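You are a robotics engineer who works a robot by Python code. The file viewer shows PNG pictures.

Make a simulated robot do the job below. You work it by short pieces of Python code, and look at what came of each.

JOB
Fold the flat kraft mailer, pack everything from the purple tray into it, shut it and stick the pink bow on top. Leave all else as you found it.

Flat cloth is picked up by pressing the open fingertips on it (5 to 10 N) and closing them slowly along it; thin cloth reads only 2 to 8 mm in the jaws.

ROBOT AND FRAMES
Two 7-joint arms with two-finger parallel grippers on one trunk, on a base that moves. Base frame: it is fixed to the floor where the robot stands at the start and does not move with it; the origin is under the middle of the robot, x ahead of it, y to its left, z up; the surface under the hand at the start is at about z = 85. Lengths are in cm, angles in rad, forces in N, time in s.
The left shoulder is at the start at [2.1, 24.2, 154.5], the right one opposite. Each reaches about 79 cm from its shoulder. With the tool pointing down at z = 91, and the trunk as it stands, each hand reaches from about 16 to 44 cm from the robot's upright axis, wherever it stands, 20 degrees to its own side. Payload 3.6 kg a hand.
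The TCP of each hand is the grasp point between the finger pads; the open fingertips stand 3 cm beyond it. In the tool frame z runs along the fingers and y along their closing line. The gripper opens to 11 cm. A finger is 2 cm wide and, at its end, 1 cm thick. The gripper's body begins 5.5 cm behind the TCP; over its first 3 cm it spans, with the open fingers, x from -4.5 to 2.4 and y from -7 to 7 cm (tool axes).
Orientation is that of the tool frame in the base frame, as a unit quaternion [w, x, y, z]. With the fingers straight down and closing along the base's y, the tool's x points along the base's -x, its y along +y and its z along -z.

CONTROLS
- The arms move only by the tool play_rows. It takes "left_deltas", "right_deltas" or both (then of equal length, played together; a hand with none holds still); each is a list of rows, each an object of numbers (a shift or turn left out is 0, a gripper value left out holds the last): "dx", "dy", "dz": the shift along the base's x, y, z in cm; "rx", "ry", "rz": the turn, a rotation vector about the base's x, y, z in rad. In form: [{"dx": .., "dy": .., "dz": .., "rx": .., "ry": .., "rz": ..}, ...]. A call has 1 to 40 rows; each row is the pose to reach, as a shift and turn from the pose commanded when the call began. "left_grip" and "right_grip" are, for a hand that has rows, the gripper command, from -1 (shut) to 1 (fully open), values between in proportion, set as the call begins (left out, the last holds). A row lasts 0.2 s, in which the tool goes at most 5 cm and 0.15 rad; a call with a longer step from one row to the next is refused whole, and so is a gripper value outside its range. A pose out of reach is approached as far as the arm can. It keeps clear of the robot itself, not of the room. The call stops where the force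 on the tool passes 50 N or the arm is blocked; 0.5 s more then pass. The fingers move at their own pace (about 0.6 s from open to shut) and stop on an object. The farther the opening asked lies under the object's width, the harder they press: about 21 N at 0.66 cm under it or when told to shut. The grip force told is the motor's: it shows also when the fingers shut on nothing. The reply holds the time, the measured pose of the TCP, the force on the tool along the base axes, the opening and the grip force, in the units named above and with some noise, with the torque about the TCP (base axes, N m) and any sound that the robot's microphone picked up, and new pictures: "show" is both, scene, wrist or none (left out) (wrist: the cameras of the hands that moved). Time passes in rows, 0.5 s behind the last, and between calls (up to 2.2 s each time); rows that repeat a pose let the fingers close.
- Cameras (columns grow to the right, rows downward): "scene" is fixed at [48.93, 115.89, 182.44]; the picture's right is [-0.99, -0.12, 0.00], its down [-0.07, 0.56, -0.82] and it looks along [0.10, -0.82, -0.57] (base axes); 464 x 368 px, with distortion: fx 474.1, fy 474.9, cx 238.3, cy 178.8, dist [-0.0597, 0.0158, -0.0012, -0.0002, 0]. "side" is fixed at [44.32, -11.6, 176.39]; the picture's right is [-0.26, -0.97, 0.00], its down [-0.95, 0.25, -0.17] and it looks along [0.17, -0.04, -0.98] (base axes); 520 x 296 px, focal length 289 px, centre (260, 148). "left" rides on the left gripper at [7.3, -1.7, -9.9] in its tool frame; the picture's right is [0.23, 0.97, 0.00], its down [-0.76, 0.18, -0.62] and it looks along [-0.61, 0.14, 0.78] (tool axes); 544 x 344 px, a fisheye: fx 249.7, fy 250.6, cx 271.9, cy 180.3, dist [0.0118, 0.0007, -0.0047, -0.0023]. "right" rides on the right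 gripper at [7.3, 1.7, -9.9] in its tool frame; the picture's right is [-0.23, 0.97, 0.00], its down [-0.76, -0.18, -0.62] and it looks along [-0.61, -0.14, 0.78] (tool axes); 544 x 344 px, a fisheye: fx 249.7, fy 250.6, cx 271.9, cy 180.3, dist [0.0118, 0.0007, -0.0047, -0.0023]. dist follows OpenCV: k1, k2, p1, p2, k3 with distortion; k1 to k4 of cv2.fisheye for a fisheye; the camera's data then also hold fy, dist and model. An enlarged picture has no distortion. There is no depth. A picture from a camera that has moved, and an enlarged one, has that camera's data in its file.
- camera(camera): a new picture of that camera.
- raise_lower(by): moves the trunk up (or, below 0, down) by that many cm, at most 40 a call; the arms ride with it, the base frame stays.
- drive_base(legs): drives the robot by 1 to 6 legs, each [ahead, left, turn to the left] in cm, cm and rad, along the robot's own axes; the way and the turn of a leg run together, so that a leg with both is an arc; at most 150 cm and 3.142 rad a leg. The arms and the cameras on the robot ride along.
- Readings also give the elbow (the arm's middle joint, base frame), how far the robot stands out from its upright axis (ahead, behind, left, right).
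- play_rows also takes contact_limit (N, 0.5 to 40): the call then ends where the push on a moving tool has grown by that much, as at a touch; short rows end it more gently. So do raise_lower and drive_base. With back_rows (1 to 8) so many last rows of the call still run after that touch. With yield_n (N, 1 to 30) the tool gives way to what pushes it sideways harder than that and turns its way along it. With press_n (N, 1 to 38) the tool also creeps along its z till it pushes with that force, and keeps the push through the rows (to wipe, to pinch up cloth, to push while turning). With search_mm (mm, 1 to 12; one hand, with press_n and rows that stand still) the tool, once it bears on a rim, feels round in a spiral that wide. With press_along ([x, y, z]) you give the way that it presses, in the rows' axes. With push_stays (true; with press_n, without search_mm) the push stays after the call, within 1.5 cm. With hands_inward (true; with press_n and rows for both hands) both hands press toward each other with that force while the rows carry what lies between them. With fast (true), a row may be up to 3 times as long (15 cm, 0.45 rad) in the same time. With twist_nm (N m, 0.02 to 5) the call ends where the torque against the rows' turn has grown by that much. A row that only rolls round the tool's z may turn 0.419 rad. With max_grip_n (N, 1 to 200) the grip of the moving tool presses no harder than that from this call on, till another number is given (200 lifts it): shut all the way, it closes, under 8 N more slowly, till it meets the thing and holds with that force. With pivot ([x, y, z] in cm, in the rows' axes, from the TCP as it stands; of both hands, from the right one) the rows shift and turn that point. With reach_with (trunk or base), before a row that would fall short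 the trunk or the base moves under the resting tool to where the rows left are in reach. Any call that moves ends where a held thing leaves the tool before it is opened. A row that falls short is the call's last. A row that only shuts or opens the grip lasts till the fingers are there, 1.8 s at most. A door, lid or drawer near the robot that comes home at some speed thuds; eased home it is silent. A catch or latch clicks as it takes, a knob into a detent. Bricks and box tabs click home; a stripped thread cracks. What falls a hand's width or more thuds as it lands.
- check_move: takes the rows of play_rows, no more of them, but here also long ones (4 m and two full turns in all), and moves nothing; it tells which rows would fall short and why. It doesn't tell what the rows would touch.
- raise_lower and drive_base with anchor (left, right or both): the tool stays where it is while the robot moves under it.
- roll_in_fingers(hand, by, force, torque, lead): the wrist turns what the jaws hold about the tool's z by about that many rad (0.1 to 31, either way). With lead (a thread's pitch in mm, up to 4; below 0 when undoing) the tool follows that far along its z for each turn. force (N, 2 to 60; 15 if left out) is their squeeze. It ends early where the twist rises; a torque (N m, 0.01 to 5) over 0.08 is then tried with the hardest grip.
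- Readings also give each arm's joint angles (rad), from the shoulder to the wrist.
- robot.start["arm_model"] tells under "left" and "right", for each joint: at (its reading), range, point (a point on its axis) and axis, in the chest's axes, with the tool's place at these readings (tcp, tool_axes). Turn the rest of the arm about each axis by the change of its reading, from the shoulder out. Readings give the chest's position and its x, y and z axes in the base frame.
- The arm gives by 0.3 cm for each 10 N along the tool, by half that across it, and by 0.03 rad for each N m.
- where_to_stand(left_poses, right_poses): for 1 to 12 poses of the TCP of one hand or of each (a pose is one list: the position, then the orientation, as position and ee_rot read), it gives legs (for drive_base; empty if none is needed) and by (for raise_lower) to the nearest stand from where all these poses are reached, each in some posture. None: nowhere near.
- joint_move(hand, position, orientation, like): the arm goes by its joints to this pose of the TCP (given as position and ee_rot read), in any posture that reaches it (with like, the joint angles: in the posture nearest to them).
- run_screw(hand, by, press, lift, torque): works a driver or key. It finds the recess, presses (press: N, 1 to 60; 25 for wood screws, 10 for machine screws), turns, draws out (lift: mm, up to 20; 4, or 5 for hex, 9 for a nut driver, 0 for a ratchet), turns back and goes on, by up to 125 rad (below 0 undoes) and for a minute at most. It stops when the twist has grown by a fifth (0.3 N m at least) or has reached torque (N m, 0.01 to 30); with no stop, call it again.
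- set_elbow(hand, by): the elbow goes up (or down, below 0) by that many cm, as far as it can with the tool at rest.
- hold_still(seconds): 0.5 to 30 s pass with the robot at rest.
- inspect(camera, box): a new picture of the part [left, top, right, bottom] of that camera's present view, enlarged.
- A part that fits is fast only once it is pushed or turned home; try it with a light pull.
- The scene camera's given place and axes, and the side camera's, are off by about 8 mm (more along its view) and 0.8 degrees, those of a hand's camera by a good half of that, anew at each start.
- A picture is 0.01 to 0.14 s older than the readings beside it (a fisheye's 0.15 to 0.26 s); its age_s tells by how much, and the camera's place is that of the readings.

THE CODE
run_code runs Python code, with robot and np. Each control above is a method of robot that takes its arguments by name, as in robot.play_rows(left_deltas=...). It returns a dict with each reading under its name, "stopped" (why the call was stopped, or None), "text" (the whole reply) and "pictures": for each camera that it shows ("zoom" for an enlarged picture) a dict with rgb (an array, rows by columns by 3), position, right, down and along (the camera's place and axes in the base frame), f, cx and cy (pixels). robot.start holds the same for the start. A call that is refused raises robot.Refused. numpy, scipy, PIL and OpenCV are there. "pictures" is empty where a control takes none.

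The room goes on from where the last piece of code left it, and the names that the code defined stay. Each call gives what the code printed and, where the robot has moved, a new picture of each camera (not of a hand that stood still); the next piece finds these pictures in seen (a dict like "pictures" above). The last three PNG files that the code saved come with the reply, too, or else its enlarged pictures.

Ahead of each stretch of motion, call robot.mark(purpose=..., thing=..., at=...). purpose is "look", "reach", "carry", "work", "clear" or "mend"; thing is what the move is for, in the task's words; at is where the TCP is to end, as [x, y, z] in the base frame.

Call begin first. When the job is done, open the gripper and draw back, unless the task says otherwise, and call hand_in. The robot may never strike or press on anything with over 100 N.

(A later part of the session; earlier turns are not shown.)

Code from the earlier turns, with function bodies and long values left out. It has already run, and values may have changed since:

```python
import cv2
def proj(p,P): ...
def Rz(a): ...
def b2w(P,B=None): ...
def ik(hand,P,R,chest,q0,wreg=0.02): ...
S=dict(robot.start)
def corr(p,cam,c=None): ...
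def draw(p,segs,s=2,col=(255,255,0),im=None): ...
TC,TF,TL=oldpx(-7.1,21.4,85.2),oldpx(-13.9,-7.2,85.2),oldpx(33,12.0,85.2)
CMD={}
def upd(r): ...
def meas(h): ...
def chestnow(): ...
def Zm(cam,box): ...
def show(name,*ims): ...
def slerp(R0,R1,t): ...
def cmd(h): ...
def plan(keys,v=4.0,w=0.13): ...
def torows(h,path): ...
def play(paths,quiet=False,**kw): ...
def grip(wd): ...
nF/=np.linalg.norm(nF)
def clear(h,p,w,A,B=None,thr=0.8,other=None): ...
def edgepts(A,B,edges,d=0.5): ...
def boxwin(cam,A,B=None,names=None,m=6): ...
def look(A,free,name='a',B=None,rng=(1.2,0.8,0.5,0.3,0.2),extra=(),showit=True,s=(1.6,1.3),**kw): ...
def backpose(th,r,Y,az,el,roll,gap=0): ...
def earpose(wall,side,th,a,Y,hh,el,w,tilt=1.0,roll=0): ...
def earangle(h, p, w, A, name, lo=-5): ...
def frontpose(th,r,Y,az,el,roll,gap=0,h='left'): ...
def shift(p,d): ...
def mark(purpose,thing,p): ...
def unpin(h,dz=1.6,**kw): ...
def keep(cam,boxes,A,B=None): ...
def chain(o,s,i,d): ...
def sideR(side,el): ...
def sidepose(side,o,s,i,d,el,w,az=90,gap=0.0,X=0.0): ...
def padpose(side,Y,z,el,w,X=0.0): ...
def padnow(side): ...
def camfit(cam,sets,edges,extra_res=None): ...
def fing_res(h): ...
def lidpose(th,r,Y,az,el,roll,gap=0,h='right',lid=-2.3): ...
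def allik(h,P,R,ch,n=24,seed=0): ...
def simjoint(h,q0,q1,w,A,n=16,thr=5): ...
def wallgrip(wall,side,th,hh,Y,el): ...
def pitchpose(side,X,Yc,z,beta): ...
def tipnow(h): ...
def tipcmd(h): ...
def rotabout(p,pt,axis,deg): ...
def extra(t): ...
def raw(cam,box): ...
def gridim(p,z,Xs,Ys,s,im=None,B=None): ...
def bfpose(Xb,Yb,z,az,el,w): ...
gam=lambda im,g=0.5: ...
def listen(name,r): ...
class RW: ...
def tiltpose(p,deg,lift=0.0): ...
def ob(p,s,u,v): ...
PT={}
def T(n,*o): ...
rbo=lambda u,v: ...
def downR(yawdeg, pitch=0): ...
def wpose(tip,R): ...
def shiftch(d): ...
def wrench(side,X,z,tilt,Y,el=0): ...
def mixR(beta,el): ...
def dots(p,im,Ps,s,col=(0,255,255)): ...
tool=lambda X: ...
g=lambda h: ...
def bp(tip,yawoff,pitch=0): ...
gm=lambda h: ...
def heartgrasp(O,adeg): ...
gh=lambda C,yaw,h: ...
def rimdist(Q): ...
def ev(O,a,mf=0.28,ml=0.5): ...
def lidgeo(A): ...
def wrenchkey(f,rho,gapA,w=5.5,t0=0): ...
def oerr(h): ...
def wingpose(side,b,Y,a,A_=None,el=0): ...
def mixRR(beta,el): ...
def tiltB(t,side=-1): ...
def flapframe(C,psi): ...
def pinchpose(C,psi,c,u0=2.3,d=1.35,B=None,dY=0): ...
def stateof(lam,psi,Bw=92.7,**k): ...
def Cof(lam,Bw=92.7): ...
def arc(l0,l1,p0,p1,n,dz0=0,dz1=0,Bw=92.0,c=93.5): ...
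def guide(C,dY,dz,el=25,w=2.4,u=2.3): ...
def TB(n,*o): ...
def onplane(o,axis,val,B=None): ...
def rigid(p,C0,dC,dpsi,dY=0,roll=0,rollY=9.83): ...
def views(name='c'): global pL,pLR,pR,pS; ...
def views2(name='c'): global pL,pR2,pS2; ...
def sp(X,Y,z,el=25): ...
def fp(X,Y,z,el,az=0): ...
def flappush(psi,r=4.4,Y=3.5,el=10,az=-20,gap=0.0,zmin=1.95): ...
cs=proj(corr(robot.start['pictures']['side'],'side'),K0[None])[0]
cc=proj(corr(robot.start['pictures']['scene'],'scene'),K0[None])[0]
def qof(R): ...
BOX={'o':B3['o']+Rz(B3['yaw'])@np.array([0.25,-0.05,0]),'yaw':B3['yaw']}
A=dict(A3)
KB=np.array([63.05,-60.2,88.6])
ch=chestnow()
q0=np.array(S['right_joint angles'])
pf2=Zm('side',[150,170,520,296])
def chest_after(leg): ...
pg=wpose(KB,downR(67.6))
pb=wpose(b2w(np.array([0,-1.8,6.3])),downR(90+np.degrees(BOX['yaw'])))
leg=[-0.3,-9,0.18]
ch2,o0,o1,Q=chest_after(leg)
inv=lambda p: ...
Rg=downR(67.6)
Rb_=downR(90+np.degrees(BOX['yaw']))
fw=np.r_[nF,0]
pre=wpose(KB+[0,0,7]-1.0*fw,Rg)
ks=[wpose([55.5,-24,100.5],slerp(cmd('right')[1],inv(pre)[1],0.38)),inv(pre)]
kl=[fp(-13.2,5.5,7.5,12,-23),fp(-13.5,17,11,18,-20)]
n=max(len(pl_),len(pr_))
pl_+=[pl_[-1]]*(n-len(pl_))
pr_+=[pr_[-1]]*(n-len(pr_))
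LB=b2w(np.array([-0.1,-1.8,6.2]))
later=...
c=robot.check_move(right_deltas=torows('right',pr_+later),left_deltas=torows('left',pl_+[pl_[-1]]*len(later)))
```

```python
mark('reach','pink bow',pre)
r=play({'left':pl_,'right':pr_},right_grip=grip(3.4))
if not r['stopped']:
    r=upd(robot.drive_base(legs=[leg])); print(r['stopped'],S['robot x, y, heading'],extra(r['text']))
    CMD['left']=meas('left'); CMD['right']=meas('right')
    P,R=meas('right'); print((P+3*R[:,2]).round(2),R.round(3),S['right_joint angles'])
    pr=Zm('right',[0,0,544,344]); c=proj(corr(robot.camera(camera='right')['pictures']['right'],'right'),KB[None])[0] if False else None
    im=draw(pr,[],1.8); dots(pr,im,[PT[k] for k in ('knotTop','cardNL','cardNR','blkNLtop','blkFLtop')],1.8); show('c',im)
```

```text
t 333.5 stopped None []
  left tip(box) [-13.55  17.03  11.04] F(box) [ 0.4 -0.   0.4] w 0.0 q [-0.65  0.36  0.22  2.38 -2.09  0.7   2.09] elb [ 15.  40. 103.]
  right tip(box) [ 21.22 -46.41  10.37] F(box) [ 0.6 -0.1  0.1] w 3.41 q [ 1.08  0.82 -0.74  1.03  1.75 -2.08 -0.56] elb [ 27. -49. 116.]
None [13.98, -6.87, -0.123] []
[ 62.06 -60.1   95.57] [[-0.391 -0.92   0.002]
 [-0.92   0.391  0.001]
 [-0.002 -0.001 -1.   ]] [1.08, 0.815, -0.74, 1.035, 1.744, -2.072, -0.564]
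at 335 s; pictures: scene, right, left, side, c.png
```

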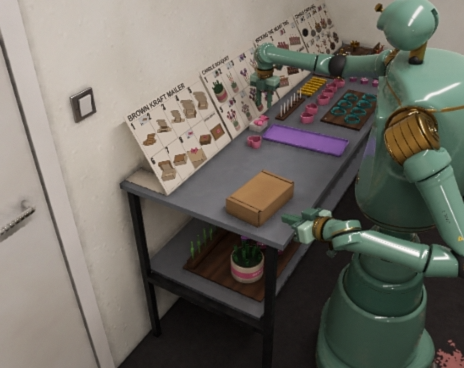

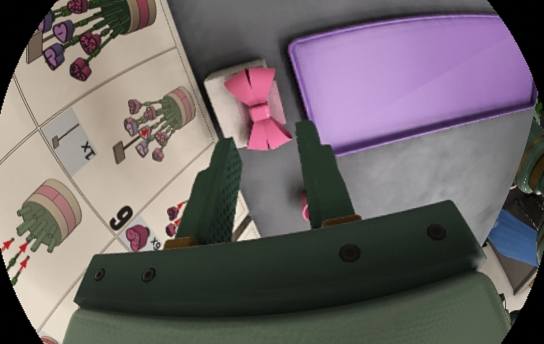

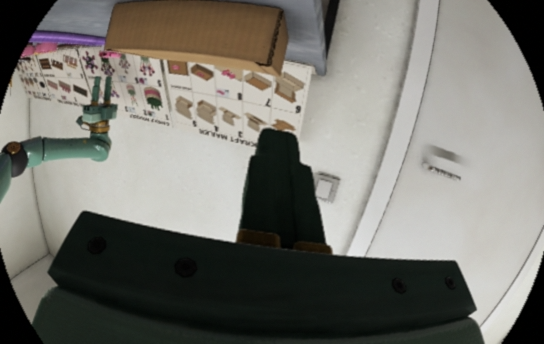

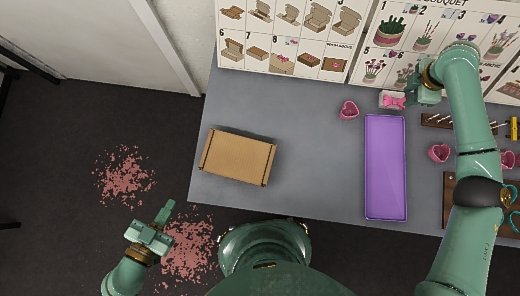

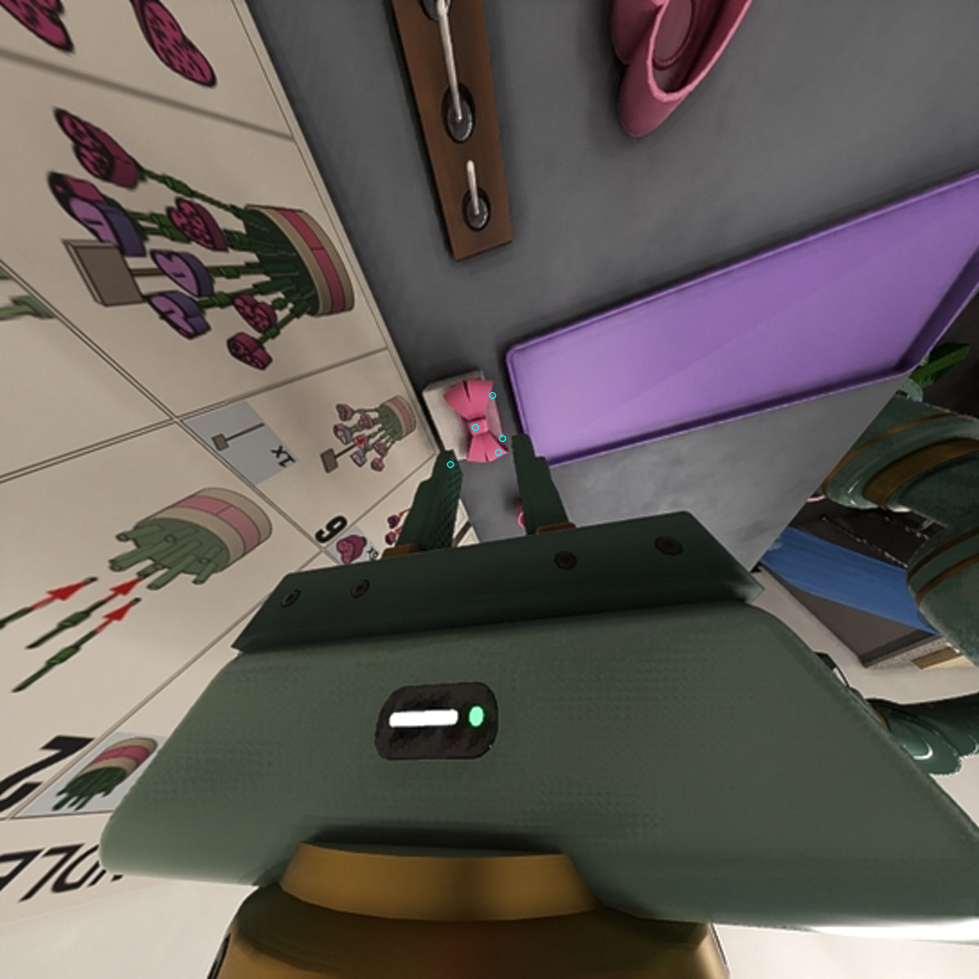

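```python
pk=Zm('right',[210,58,310,158]); im=draw(pk,[],1.7); dots(pk,im,[PT[k] for k in ('knotTop','cardNL','cardNR','blkNLtop')],1.7)
pb1=Zm('side',[cs[0]-14,cs[1]-14,cs[0]+14,cs[1]+14]); pb2=Zm('scene',[cc[0]-15,cc[1]-12,cc[0]+15,cc[1]+12])
show('c',im); show('d',gam(draw(pb1,[],1.9),0.9),gam(draw(pb2,[],1.8),0.7))
```

```text
at 335 s; pictures: c.png, d.png
```

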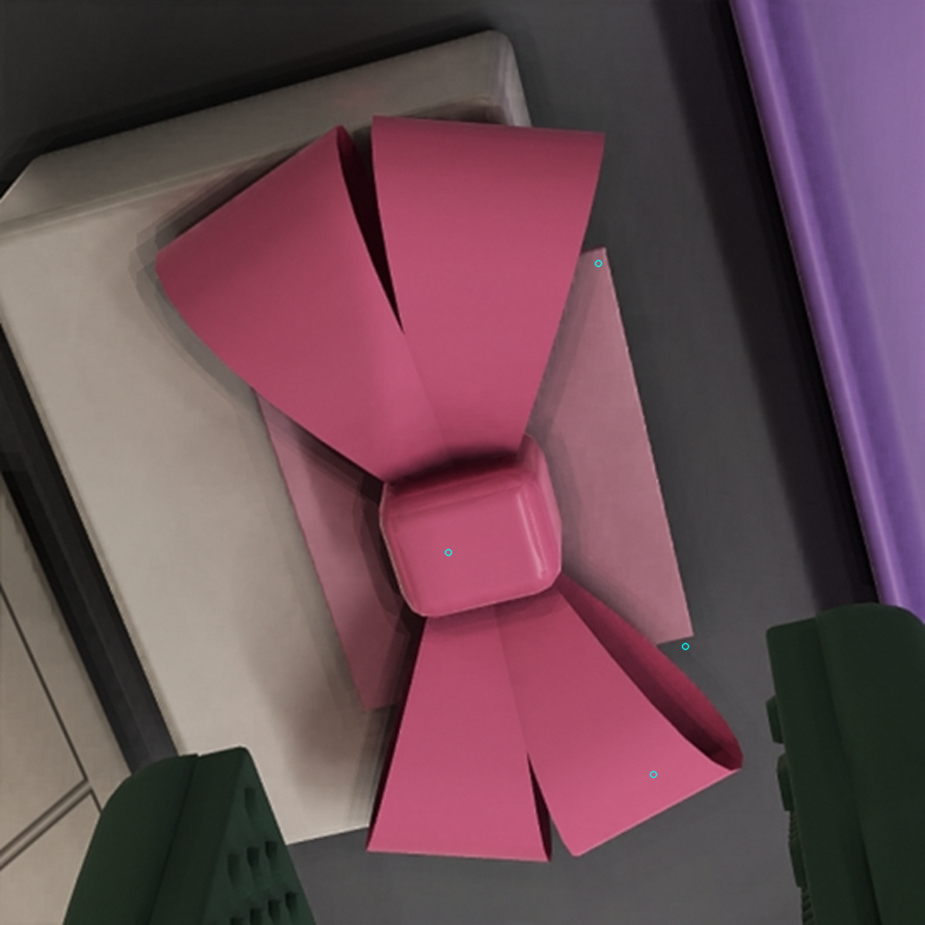

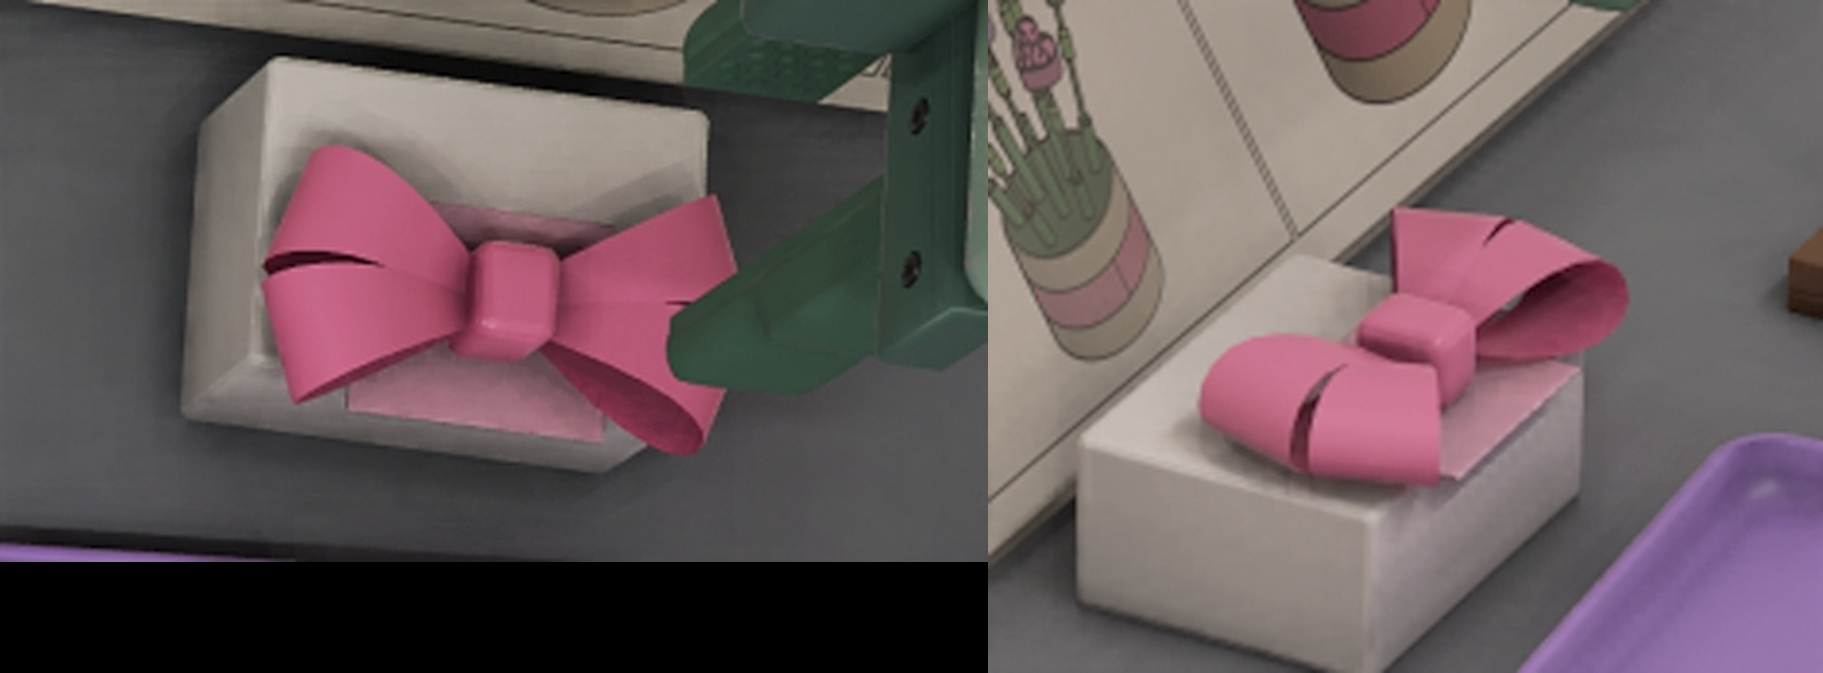

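```python
T('knotTop',ob(pk,1.7,466,550),ob(pb1,1.9,518,286),ob(pb2,1.8,1414-988,318))
T('cardNR',ob(pk,1.7,605,247),ob(pb1,1.9,601,443),ob(pb2,1.8,1580-988,369))
T('cardNL',ob(pk,1.7,693,635),ob(pb1,1.9,348,409),ob(pb2,1.8,1457-988,478))
T('blkNRbot',ob(pk,1.7,499,29),ob(pb1,1.9,603,472))
def oz(o,z):
    p,u,v=o; d=np.asarray(p['along'])+(u-p['cx'])/p['f']*np.asarray(p['right'])+(v-p['cy'])/p['f']*np.asarray(p['down']); O=np.asarray(p['position']); return O+d*(z-O[2])/d[2]
for z in (88.2,88.35):
    a,b,c=[oz(ob(pk,1.7,*u),z) for u in ((605,247),(693,635),(369,710))]
    print(z,a.round(2),b.round(2),c.round(2),'size',np.linalg.norm(a-b).round(2),np.linalg.norm(b-c).round(2),'ctr',((a+c)/2).round(2),'yaw',np.degrees(np.arctan2(*(b-a)[[1,0]])).round(1))
for z in (89.3,89.5): print(oz(ob(pk,1.7,466,550),z).round(2), [oz(ob(pk,1.7,*u),z-0.15).round(2) for u in ((394,562),(546,530))])
```

```text
knotTop   [ 62.96 -60.    89.55] h 4.40 [0.06 0.09 0.03]
cardNR    [ 60.49 -61.12  88.25] h 3.10 [0.04 0.08 0.03]
cardNL    [ 62.04 -57.47  88.23] h 3.08 [0.06 0.07 0.02]
blkNRbot  [ 60.59 -62.71  85.23] h 0.08 [0.05 0.05]
88.2 [ 60.45 -61.11  88.2 ] [ 61.99 -57.45  88.2 ] [ 65.25 -58.8   88.2 ] size 3.97 3.52 ctr [ 62.85 -59.95  88.2 ] yaw 67.1
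88.35 [ 60.42 -61.14  88.35] [ 61.96 -57.51  88.35] [ 65.19 -58.85  88.35] size 3.94 3.5 ctr [ 62.81 -60.    88.35] yaw 67.1
[ 62.97 -59.93  89.3 ] [array([ 63.65, -60.2 ,  89.15]), array([ 62.28, -59.58,  89.15])]
[ 62.91 -59.99  89.5 ] [array([ 63.58, -60.26,  89.35]), array([ 62.22, -59.65,  89.35])]
at 335 s; pictures: none, as the robot has not moved
```

```python
Rg=downR(67.1); KB=np.array([62.85,-60.03,88.6])
pg=wpose(KB,Rg)
pp=plan({'right':[wpose(KB+[0,0,3.0],Rg),wpose(KB+[0,0,0.8],Rg),pg]},v=[2.1,1.2,0.45])
mark('reach','pink bow',pg)
r=play(pp)
P,R=meas('right'); print((P+3*R[:,2]).round(2),oerr('right'))
pk=Zm('right',[200,70,330,200]); show('c',gam(draw(pk,[],1.7),0.8),gam(draw(Zm('scene',[cc[0]-15,cc[1]-12,cc[0]+15,cc[1]+12]),[],1.8),0.7))
```

```text
t 336.7 stopped None []
  right tip(box) [ 29.45 -42.85   3.37] F(box) [-0.   0.4  0.5] w 3.41 q [ 1.03  0.71 -0.74  0.84  1.57 -1.84 -0.77] elb [ 35. -53. 114.]
[ 62.83 -60.1   88.52] (array([ 0.02, -0.07, -0.08]), array([ 0. ,  0. , -0.1]))
at 337 s; pictures: scene, right, side, c.png
```

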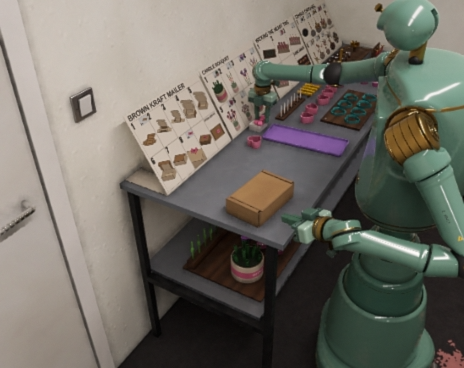

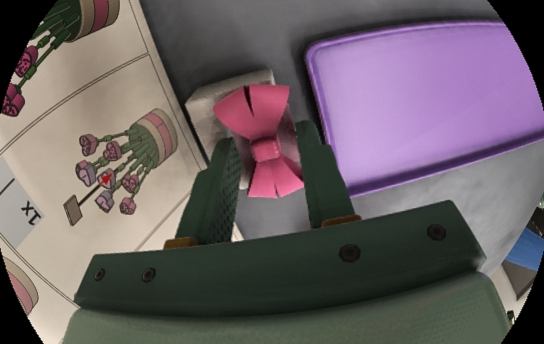

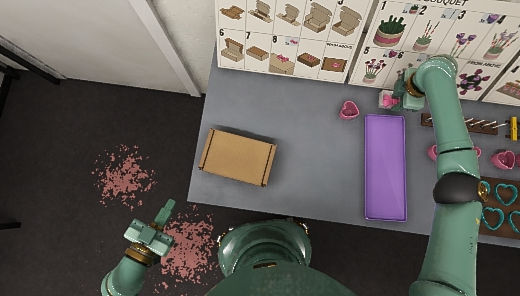

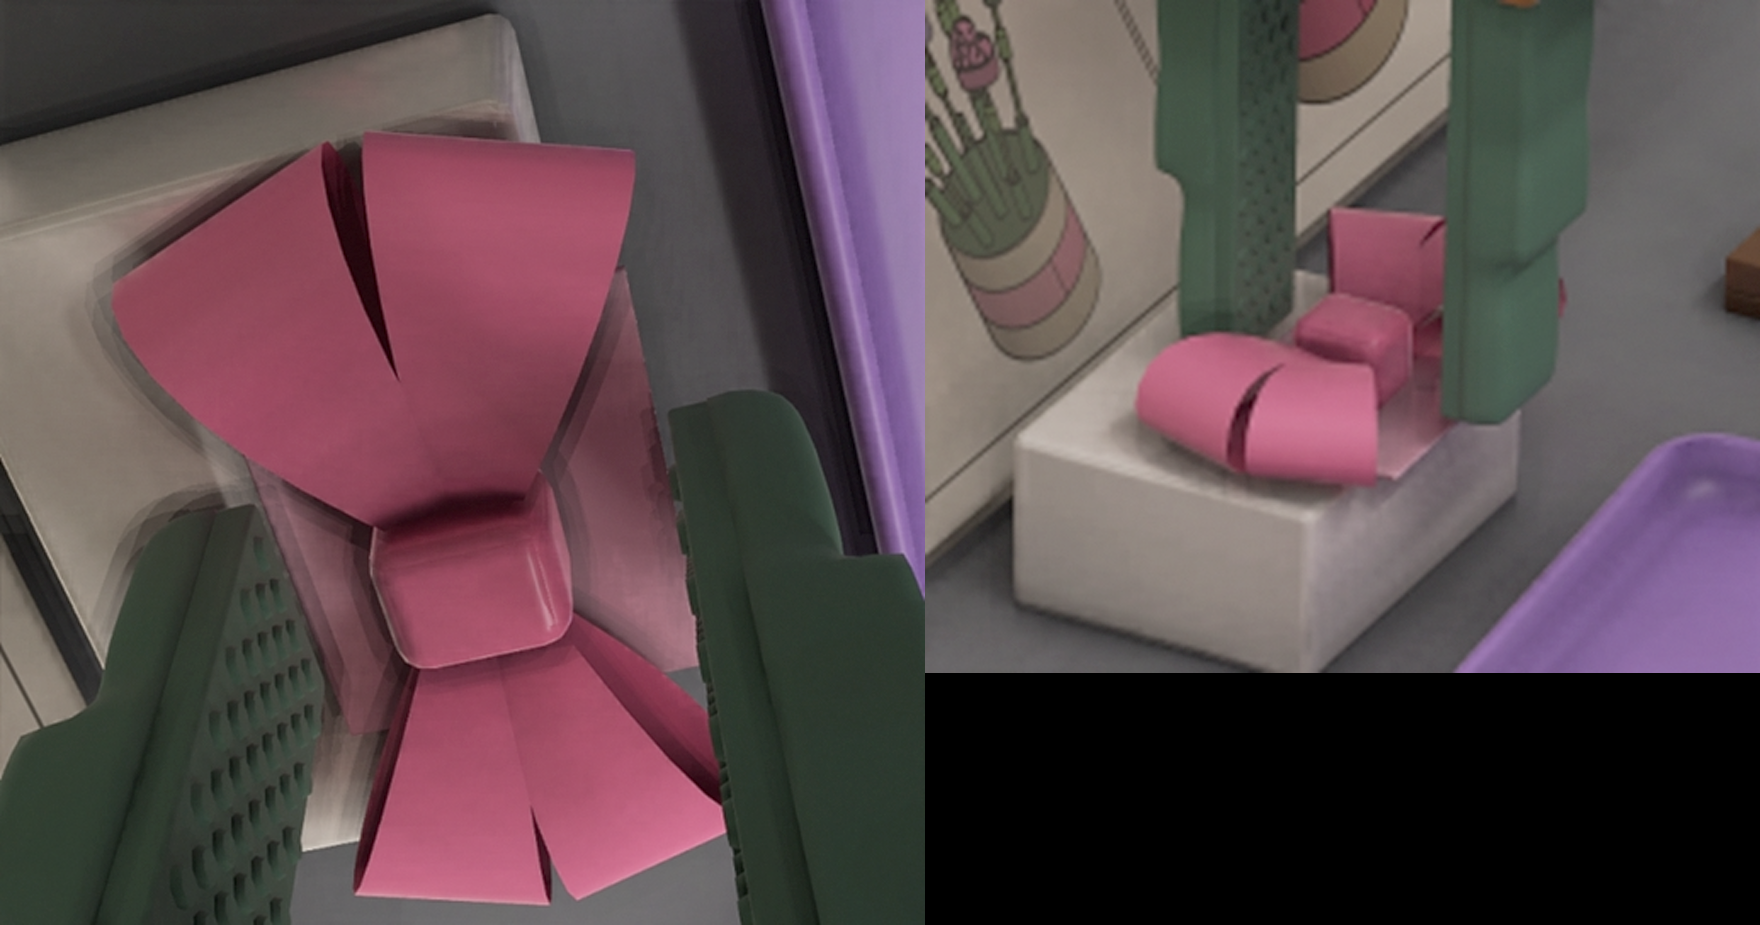

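```python
r=play({'right':[pg]},right_grip=-1,max_grip_n=12); print(S['right_finger_force'])
if S['right_grip_width']>0.8:
    k=wpose(KB+[0,0,1.6],Rg); mark('carry','pink bow',wpose(LB,Rb_))
    r=play(plan({'right':[wpose(KB+[0,0,0.5],Rg),k]},v=[0.25,0.55])); print(extra(r['text']))
P,R=meas('right'); print((P+3*R[:,2]).round(2),oerr('right'))
pk=Zm('right',[200,70,330,200]); pb2=Zm('scene',[cc[0]-15,cc[1]-14,cc[0]+15,cc[1]+12]); show('c',gam(draw(pk,[],1.7),0.8),gam(draw(pb2,[],1.8),0.7))
```

```text
t 338.2 stopped None []
  right tip(box) [ 29.42 -42.87   3.37] F(box) [-1.1  1.   1.2] w 1.6 q [ 1.03  0.71 -0.74  0.84  1.57 -1.84 -0.77] elb [ 35. -53. 114.]
11.9
t 339.3 stopped None []
  right tip(box) [ 29.34 -42.74   5.08] F(box) [ 0.4 -0.  -0.4] w 1.6 q [ 1.04  0.74 -0.74  0.89  1.6  -1.9  -0.72] elb [ 35. -53. 114.]
[]
[ 62.8  -59.95  90.23] (array([-0.09,  0.04,  0.03]), array([ 0.1, -0.2, -0.1]))
at 339 s; pictures: scene, right, side, c.png
```

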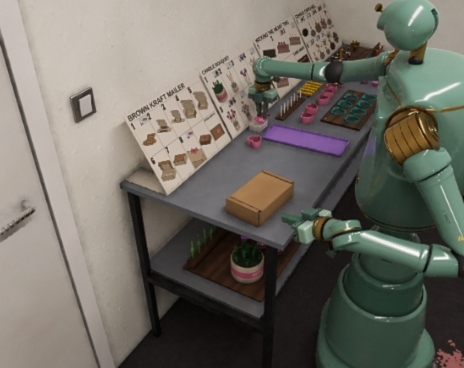

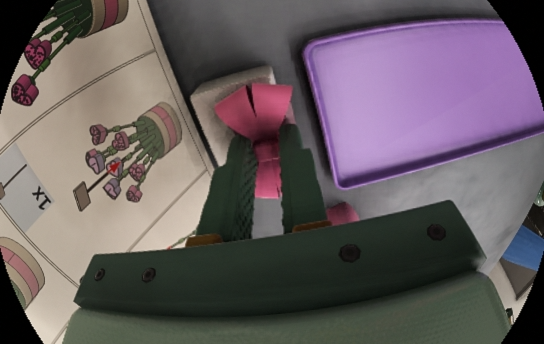

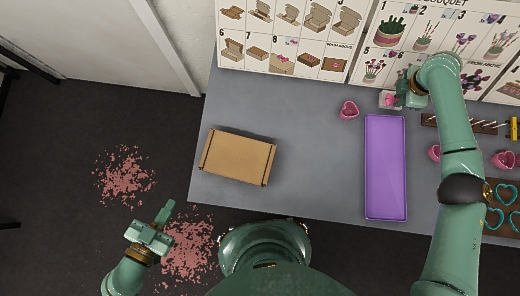

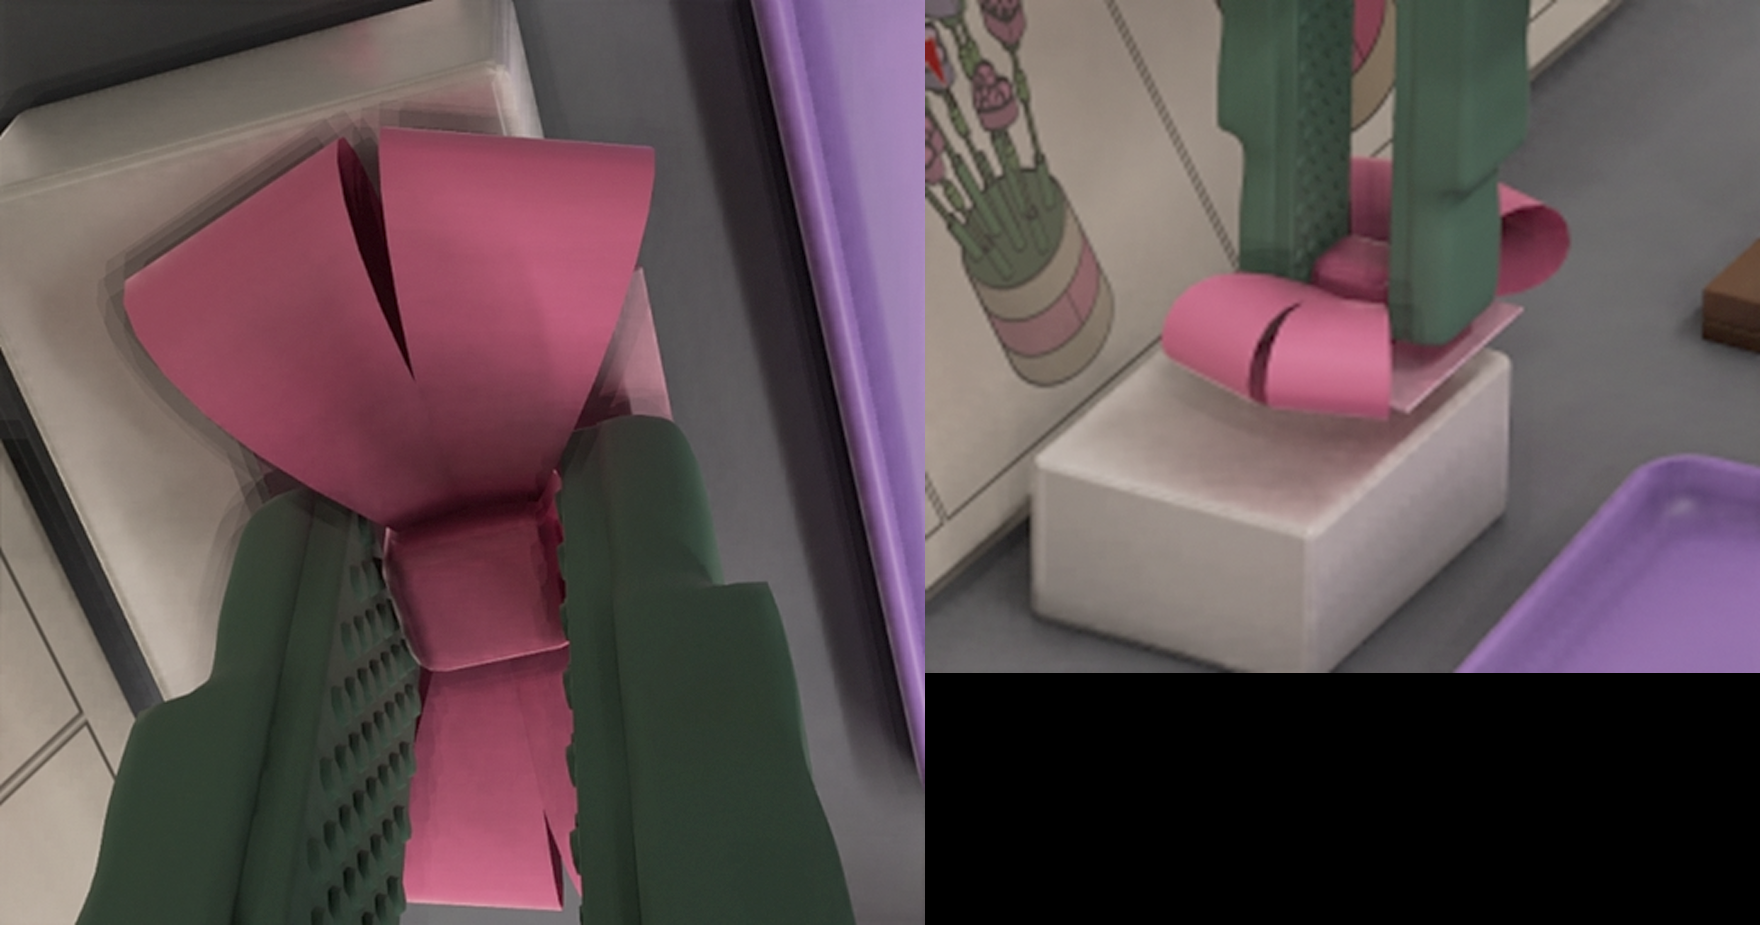

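```python
H=cv2.getPerspectiveTransform(np.float32([(872,352),(1173,390),(1117,546),(830,511)]),np.float32([(6.3,10.3),(6.3,-10.3),(-6.55,-10.3),(-6.55,10.3)]))
print(cv2.perspectiveTransform(np.float32([[(1027,454),(973,452),(1081,462)]]),H))
A=stateof(-0.4,90,90,cL=90,cR=90,F=90)
ps=Zm('side',boxwin('side',A)); pc=Zm('scene',boxwin('scene',A))
show('c',gam(draw(ps,[],2.2),0.8),gam(draw(pc,[],1.8),0.7))
A3,B3=look(A,[],'a',B={'o':BOX['o']+Rz(BOX['yaw'])@np.array([0.1,0,0]),'yaw':BOX['yaw']},rng=(0.35,0.3,0.2))
```

```text
[[[-0.019 -2.008]
  [-0.389  1.681]
  [-0.121 -5.833]]]
fit o [58.6  -8.28 85.15] yaw -30.59 {} n [133, 96] med 0.051
at 339 s; pictures: c.png, a.png
```

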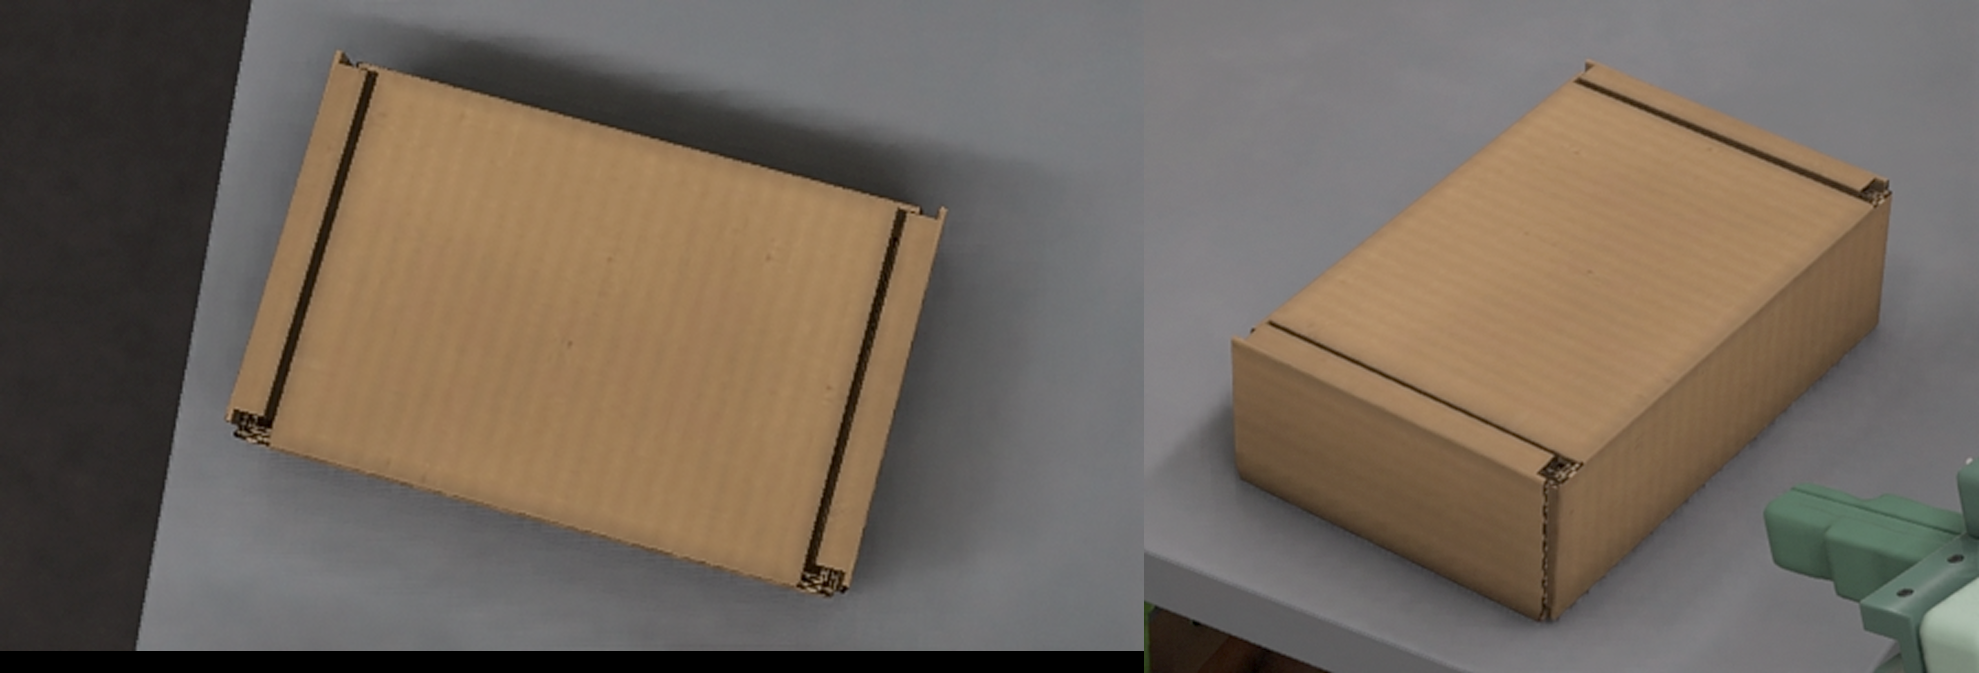

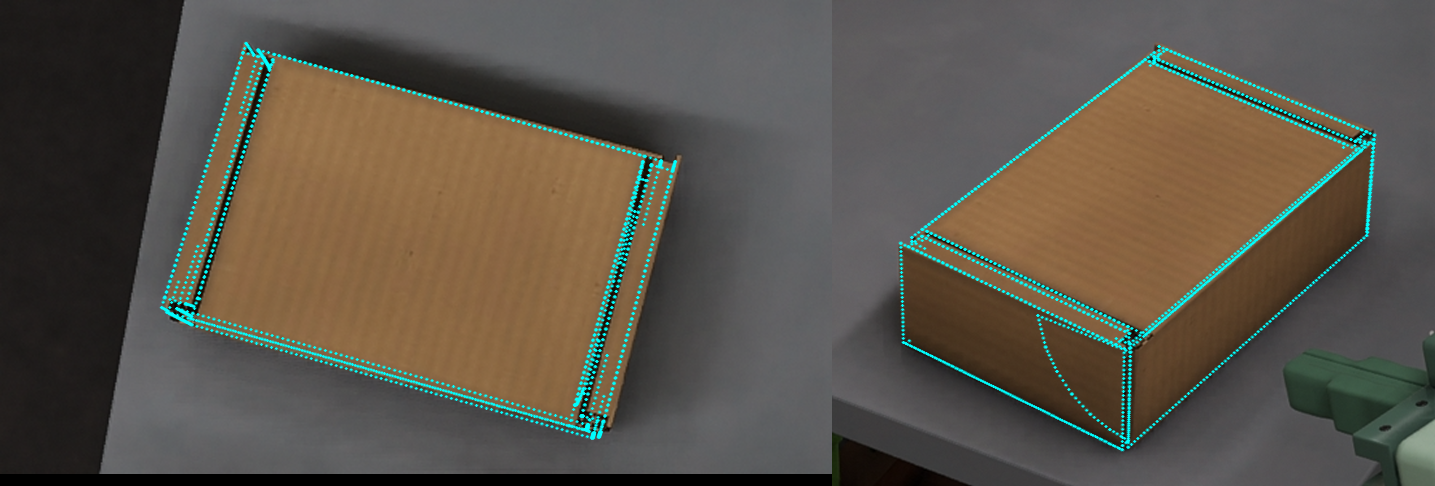

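```python
Lc=np.array([oz(ob(ps,2.2,*u),91.2) for u in ((379,72),(897,207),(799,587),(270,446))]); print(Lc.round(2))
e=(Lc[0]-Lc[1]+Lc[3]-Lc[2])/2; yawB=np.arctan2(e[1],e[0])-np.pi/2; ctr=Lc.mean(0); print(np.degrees(yawB),ctr,np.linalg.norm(e))
BOX={'o':np.r_[(ctr+Rz(yawB)@np.array([0.2,0,0]))[:2],85.15],'yaw':yawB}; print(BOX)
LB=b2w(np.array([-0.15,-1.9,6.45])); Rb_=downR(90+np.degrees(yawB)+0.5)
ks=[wpose(KB+[0,0,4.5]-1.0*fw+[0.3,0.8,0],Rg),wpose([60.5,-53,96.3],slerp(Rg,Rb_,.15)),wpose(LB+[0.3,-7,4.6],slerp(Rg,Rb_,.9)),wpose(LB+[0,-1.2,3.0],Rb_),wpose(LB+[0,0,1.6],Rb_),wpose(LB+[0,0,0.7],Rb_)]
pp=plan({'right':ks},v=[1.7,3.5,4.2,3.2,1.8,0.9])
for p in pp['right'][-5:]: print((p[0]+3*p[1][:,2]).round(1),clear('right',p,1.6,A,thr=1.5,other=('left',cmd('left'),0)))
c=robot.check_move(right_deltas=torows('right',pp['right']+[wpose(LB-[0,0,0.6],Rb_)])); print(len(pp['right']),c['text'])
if 'every row is in reach' in c['text']:
    mark('carry','pink bow',wpose(LB,Rb_))
    r=play(pp); print(extra(r['text']))
    P,R=meas('right'); print((P+3*R[:,2]).round(2),oerr('right'))
    pk=Zm('right',[60,0,480,240]); pc=Zm('scene',boxwin('scene',A,m=10)); pL=Zm('left',[60,0,340,140])
    show('c',gam(draw(pk,[],1.7),0.8),gam(draw(pc,[],1.8),0.7)); show('d',gam(draw(pL,[],1.8),0.7))
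```

```text
[[ 68.13  -3.83  91.2 ]
 [ 59.44 -19.01  91.2 ]
 [ 48.45 -12.8   91.2 ]
 [ 57.1    2.35  91.2 ]]
-29.75407236135119 [58.281 -8.322 91.2  ] 17.468152176275456
{'o': array([58.455, -8.421, 85.15 ]), 'yaw': np.float64(-0.5193065285822223)}
[ 57.5 -14.1  95.4] 
[ 57.4 -11.2  94.6] 
[ 57.4 -10.6  93.9] 
[ 57.4 -10.   93.2] 
[ 57.4 -10.   92.3] tip/lid 1.07
18 every row is in reach
t 343.3 stopped None []
  right tip(box) [ 0.01 -1.99  7.13] F(box) [ 0.7  0.5 -0.8] w 1.59 q [ 1.13  0.11 -1.28  1.49  1.76 -2.14  0.82] elb [ 43. -35. 111.]
[]
[ 57.47 -10.16  92.28] (array([ 0.15, -0.09, -0.02]), array([-0.1, -0.1,  0.2]))
at 343 s; pictures: scene, right, side, c.png, d.png
```

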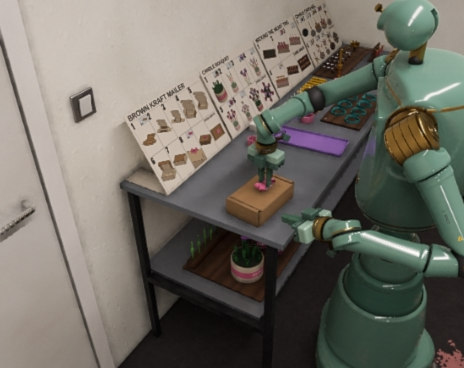

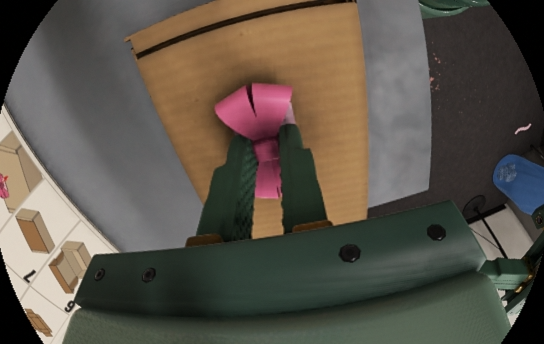

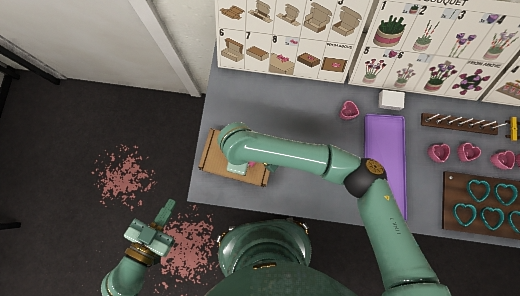

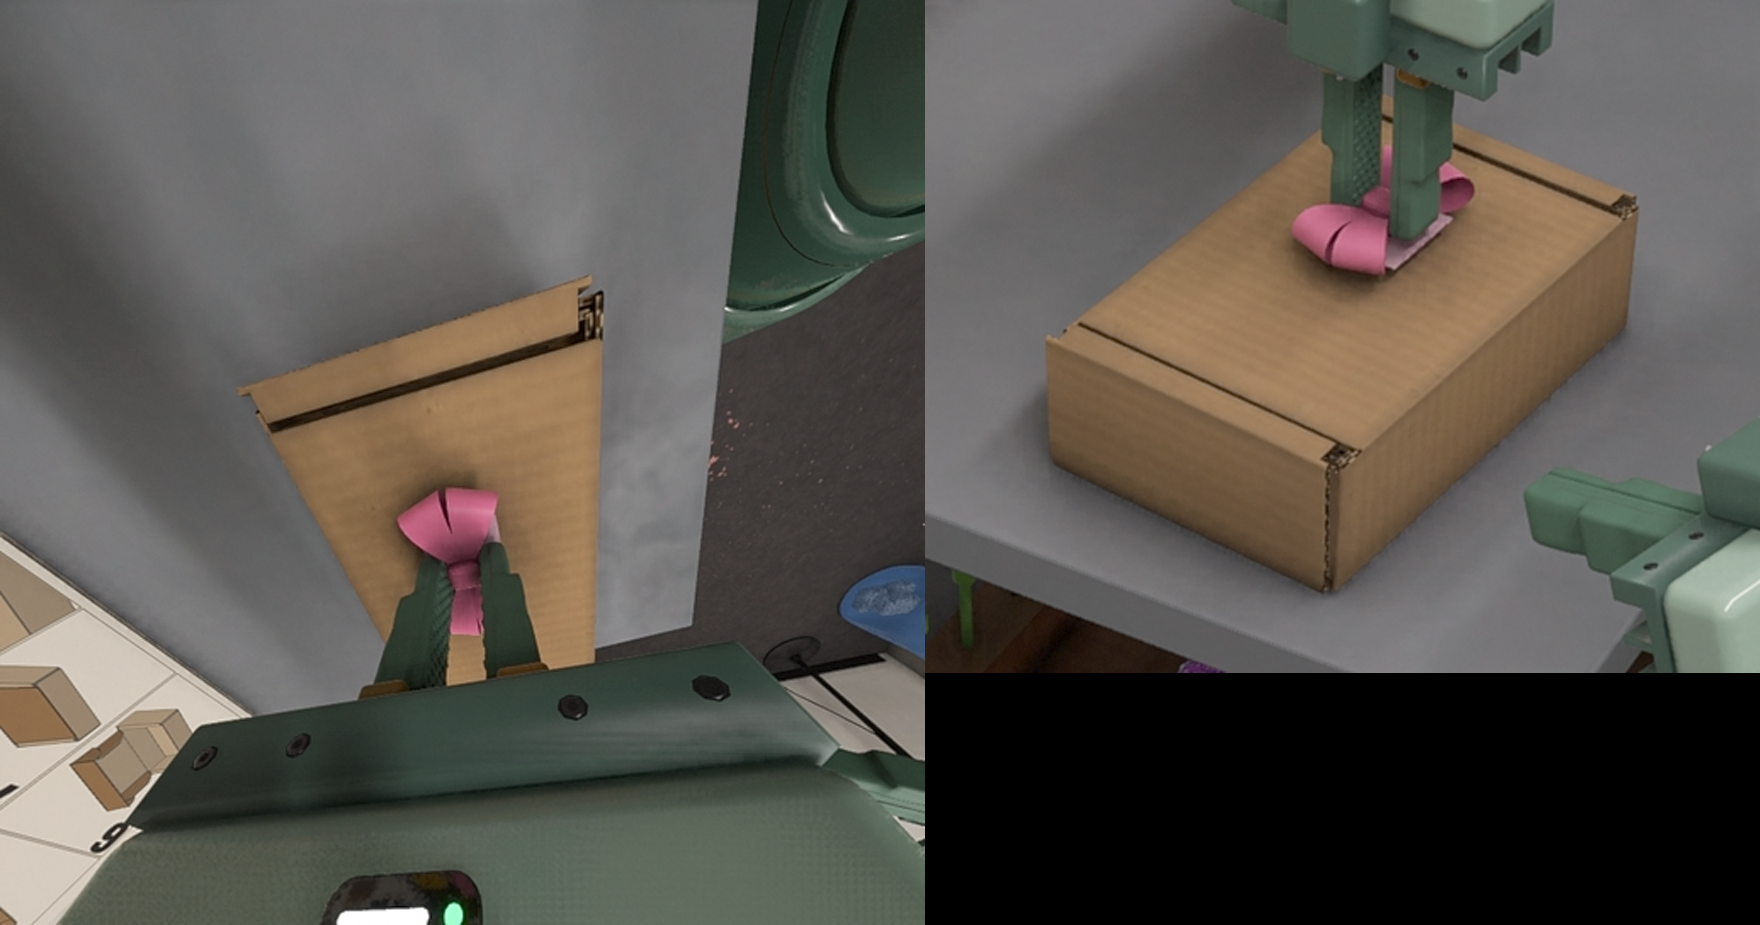

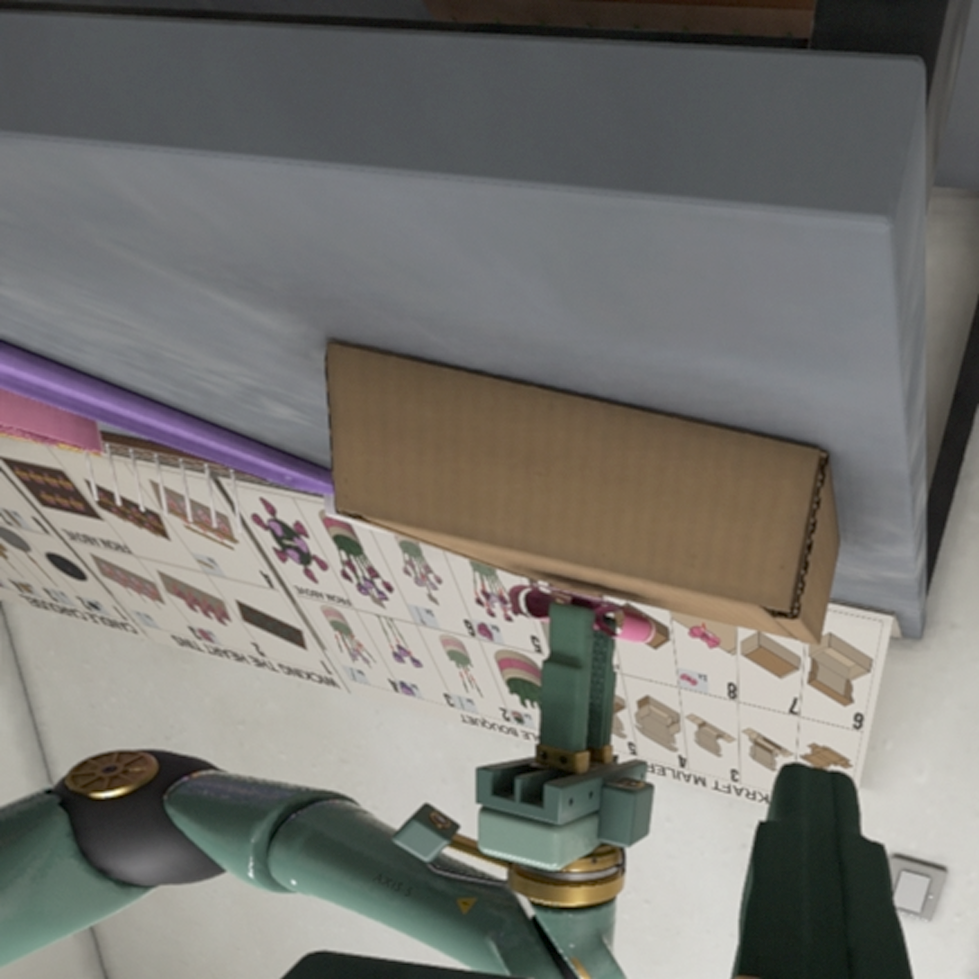

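```python
mark('work','pink bow onto the lid',wpose(LB,Rb_))
r=play(plan({'right':[wpose(LB+[0,0,-0.05],Rb_)]},v=0.26)); P,R=meas('right'); print((P+3*R[:,2]).round(2))
p=cmd('right')
r=play({'right':[p]*13},press_n=10); print(extra(r['text']),S.get('right_mean force'))
P,R=meas('right'); print((P+3*R[:,2]).round(2))
pc=Zm('scene',boxwin('scene',A,m=10)); pL=Zm('left',[150,20,300,110])
show('c',gam(draw(pL,[],1.7),0.7),gam(draw(pc,[],1.8),0.7))
```

```text
t 344.1 stopped None []
  right tip(box) [-0.16 -1.79  6.42] F(box) [ 0.  -0.8  4.8] w 1.59 q [ 1.12  0.1  -1.28  1.48  1.74 -2.13  0.8 ] elb [ 43. -35. 111.]
[57.43 -9.9  91.57]
   [cmd reset to measured] right [0.04 0.13 0.04]
t 347.1 stopped None []
  right tip(box) [-0.17 -1.76  6.44] F(box) [0.8 0.4 7.1] w 1.59 q [ 1.12  0.1  -1.28  1.48  1.74 -2.13  0.8 ] elb [ 43. -35. 111.]
[] [1.09, -1.11, 9.74]
[57.43 -9.87 91.59]
at 347 s; pictures: scene, right, side, c.png
```

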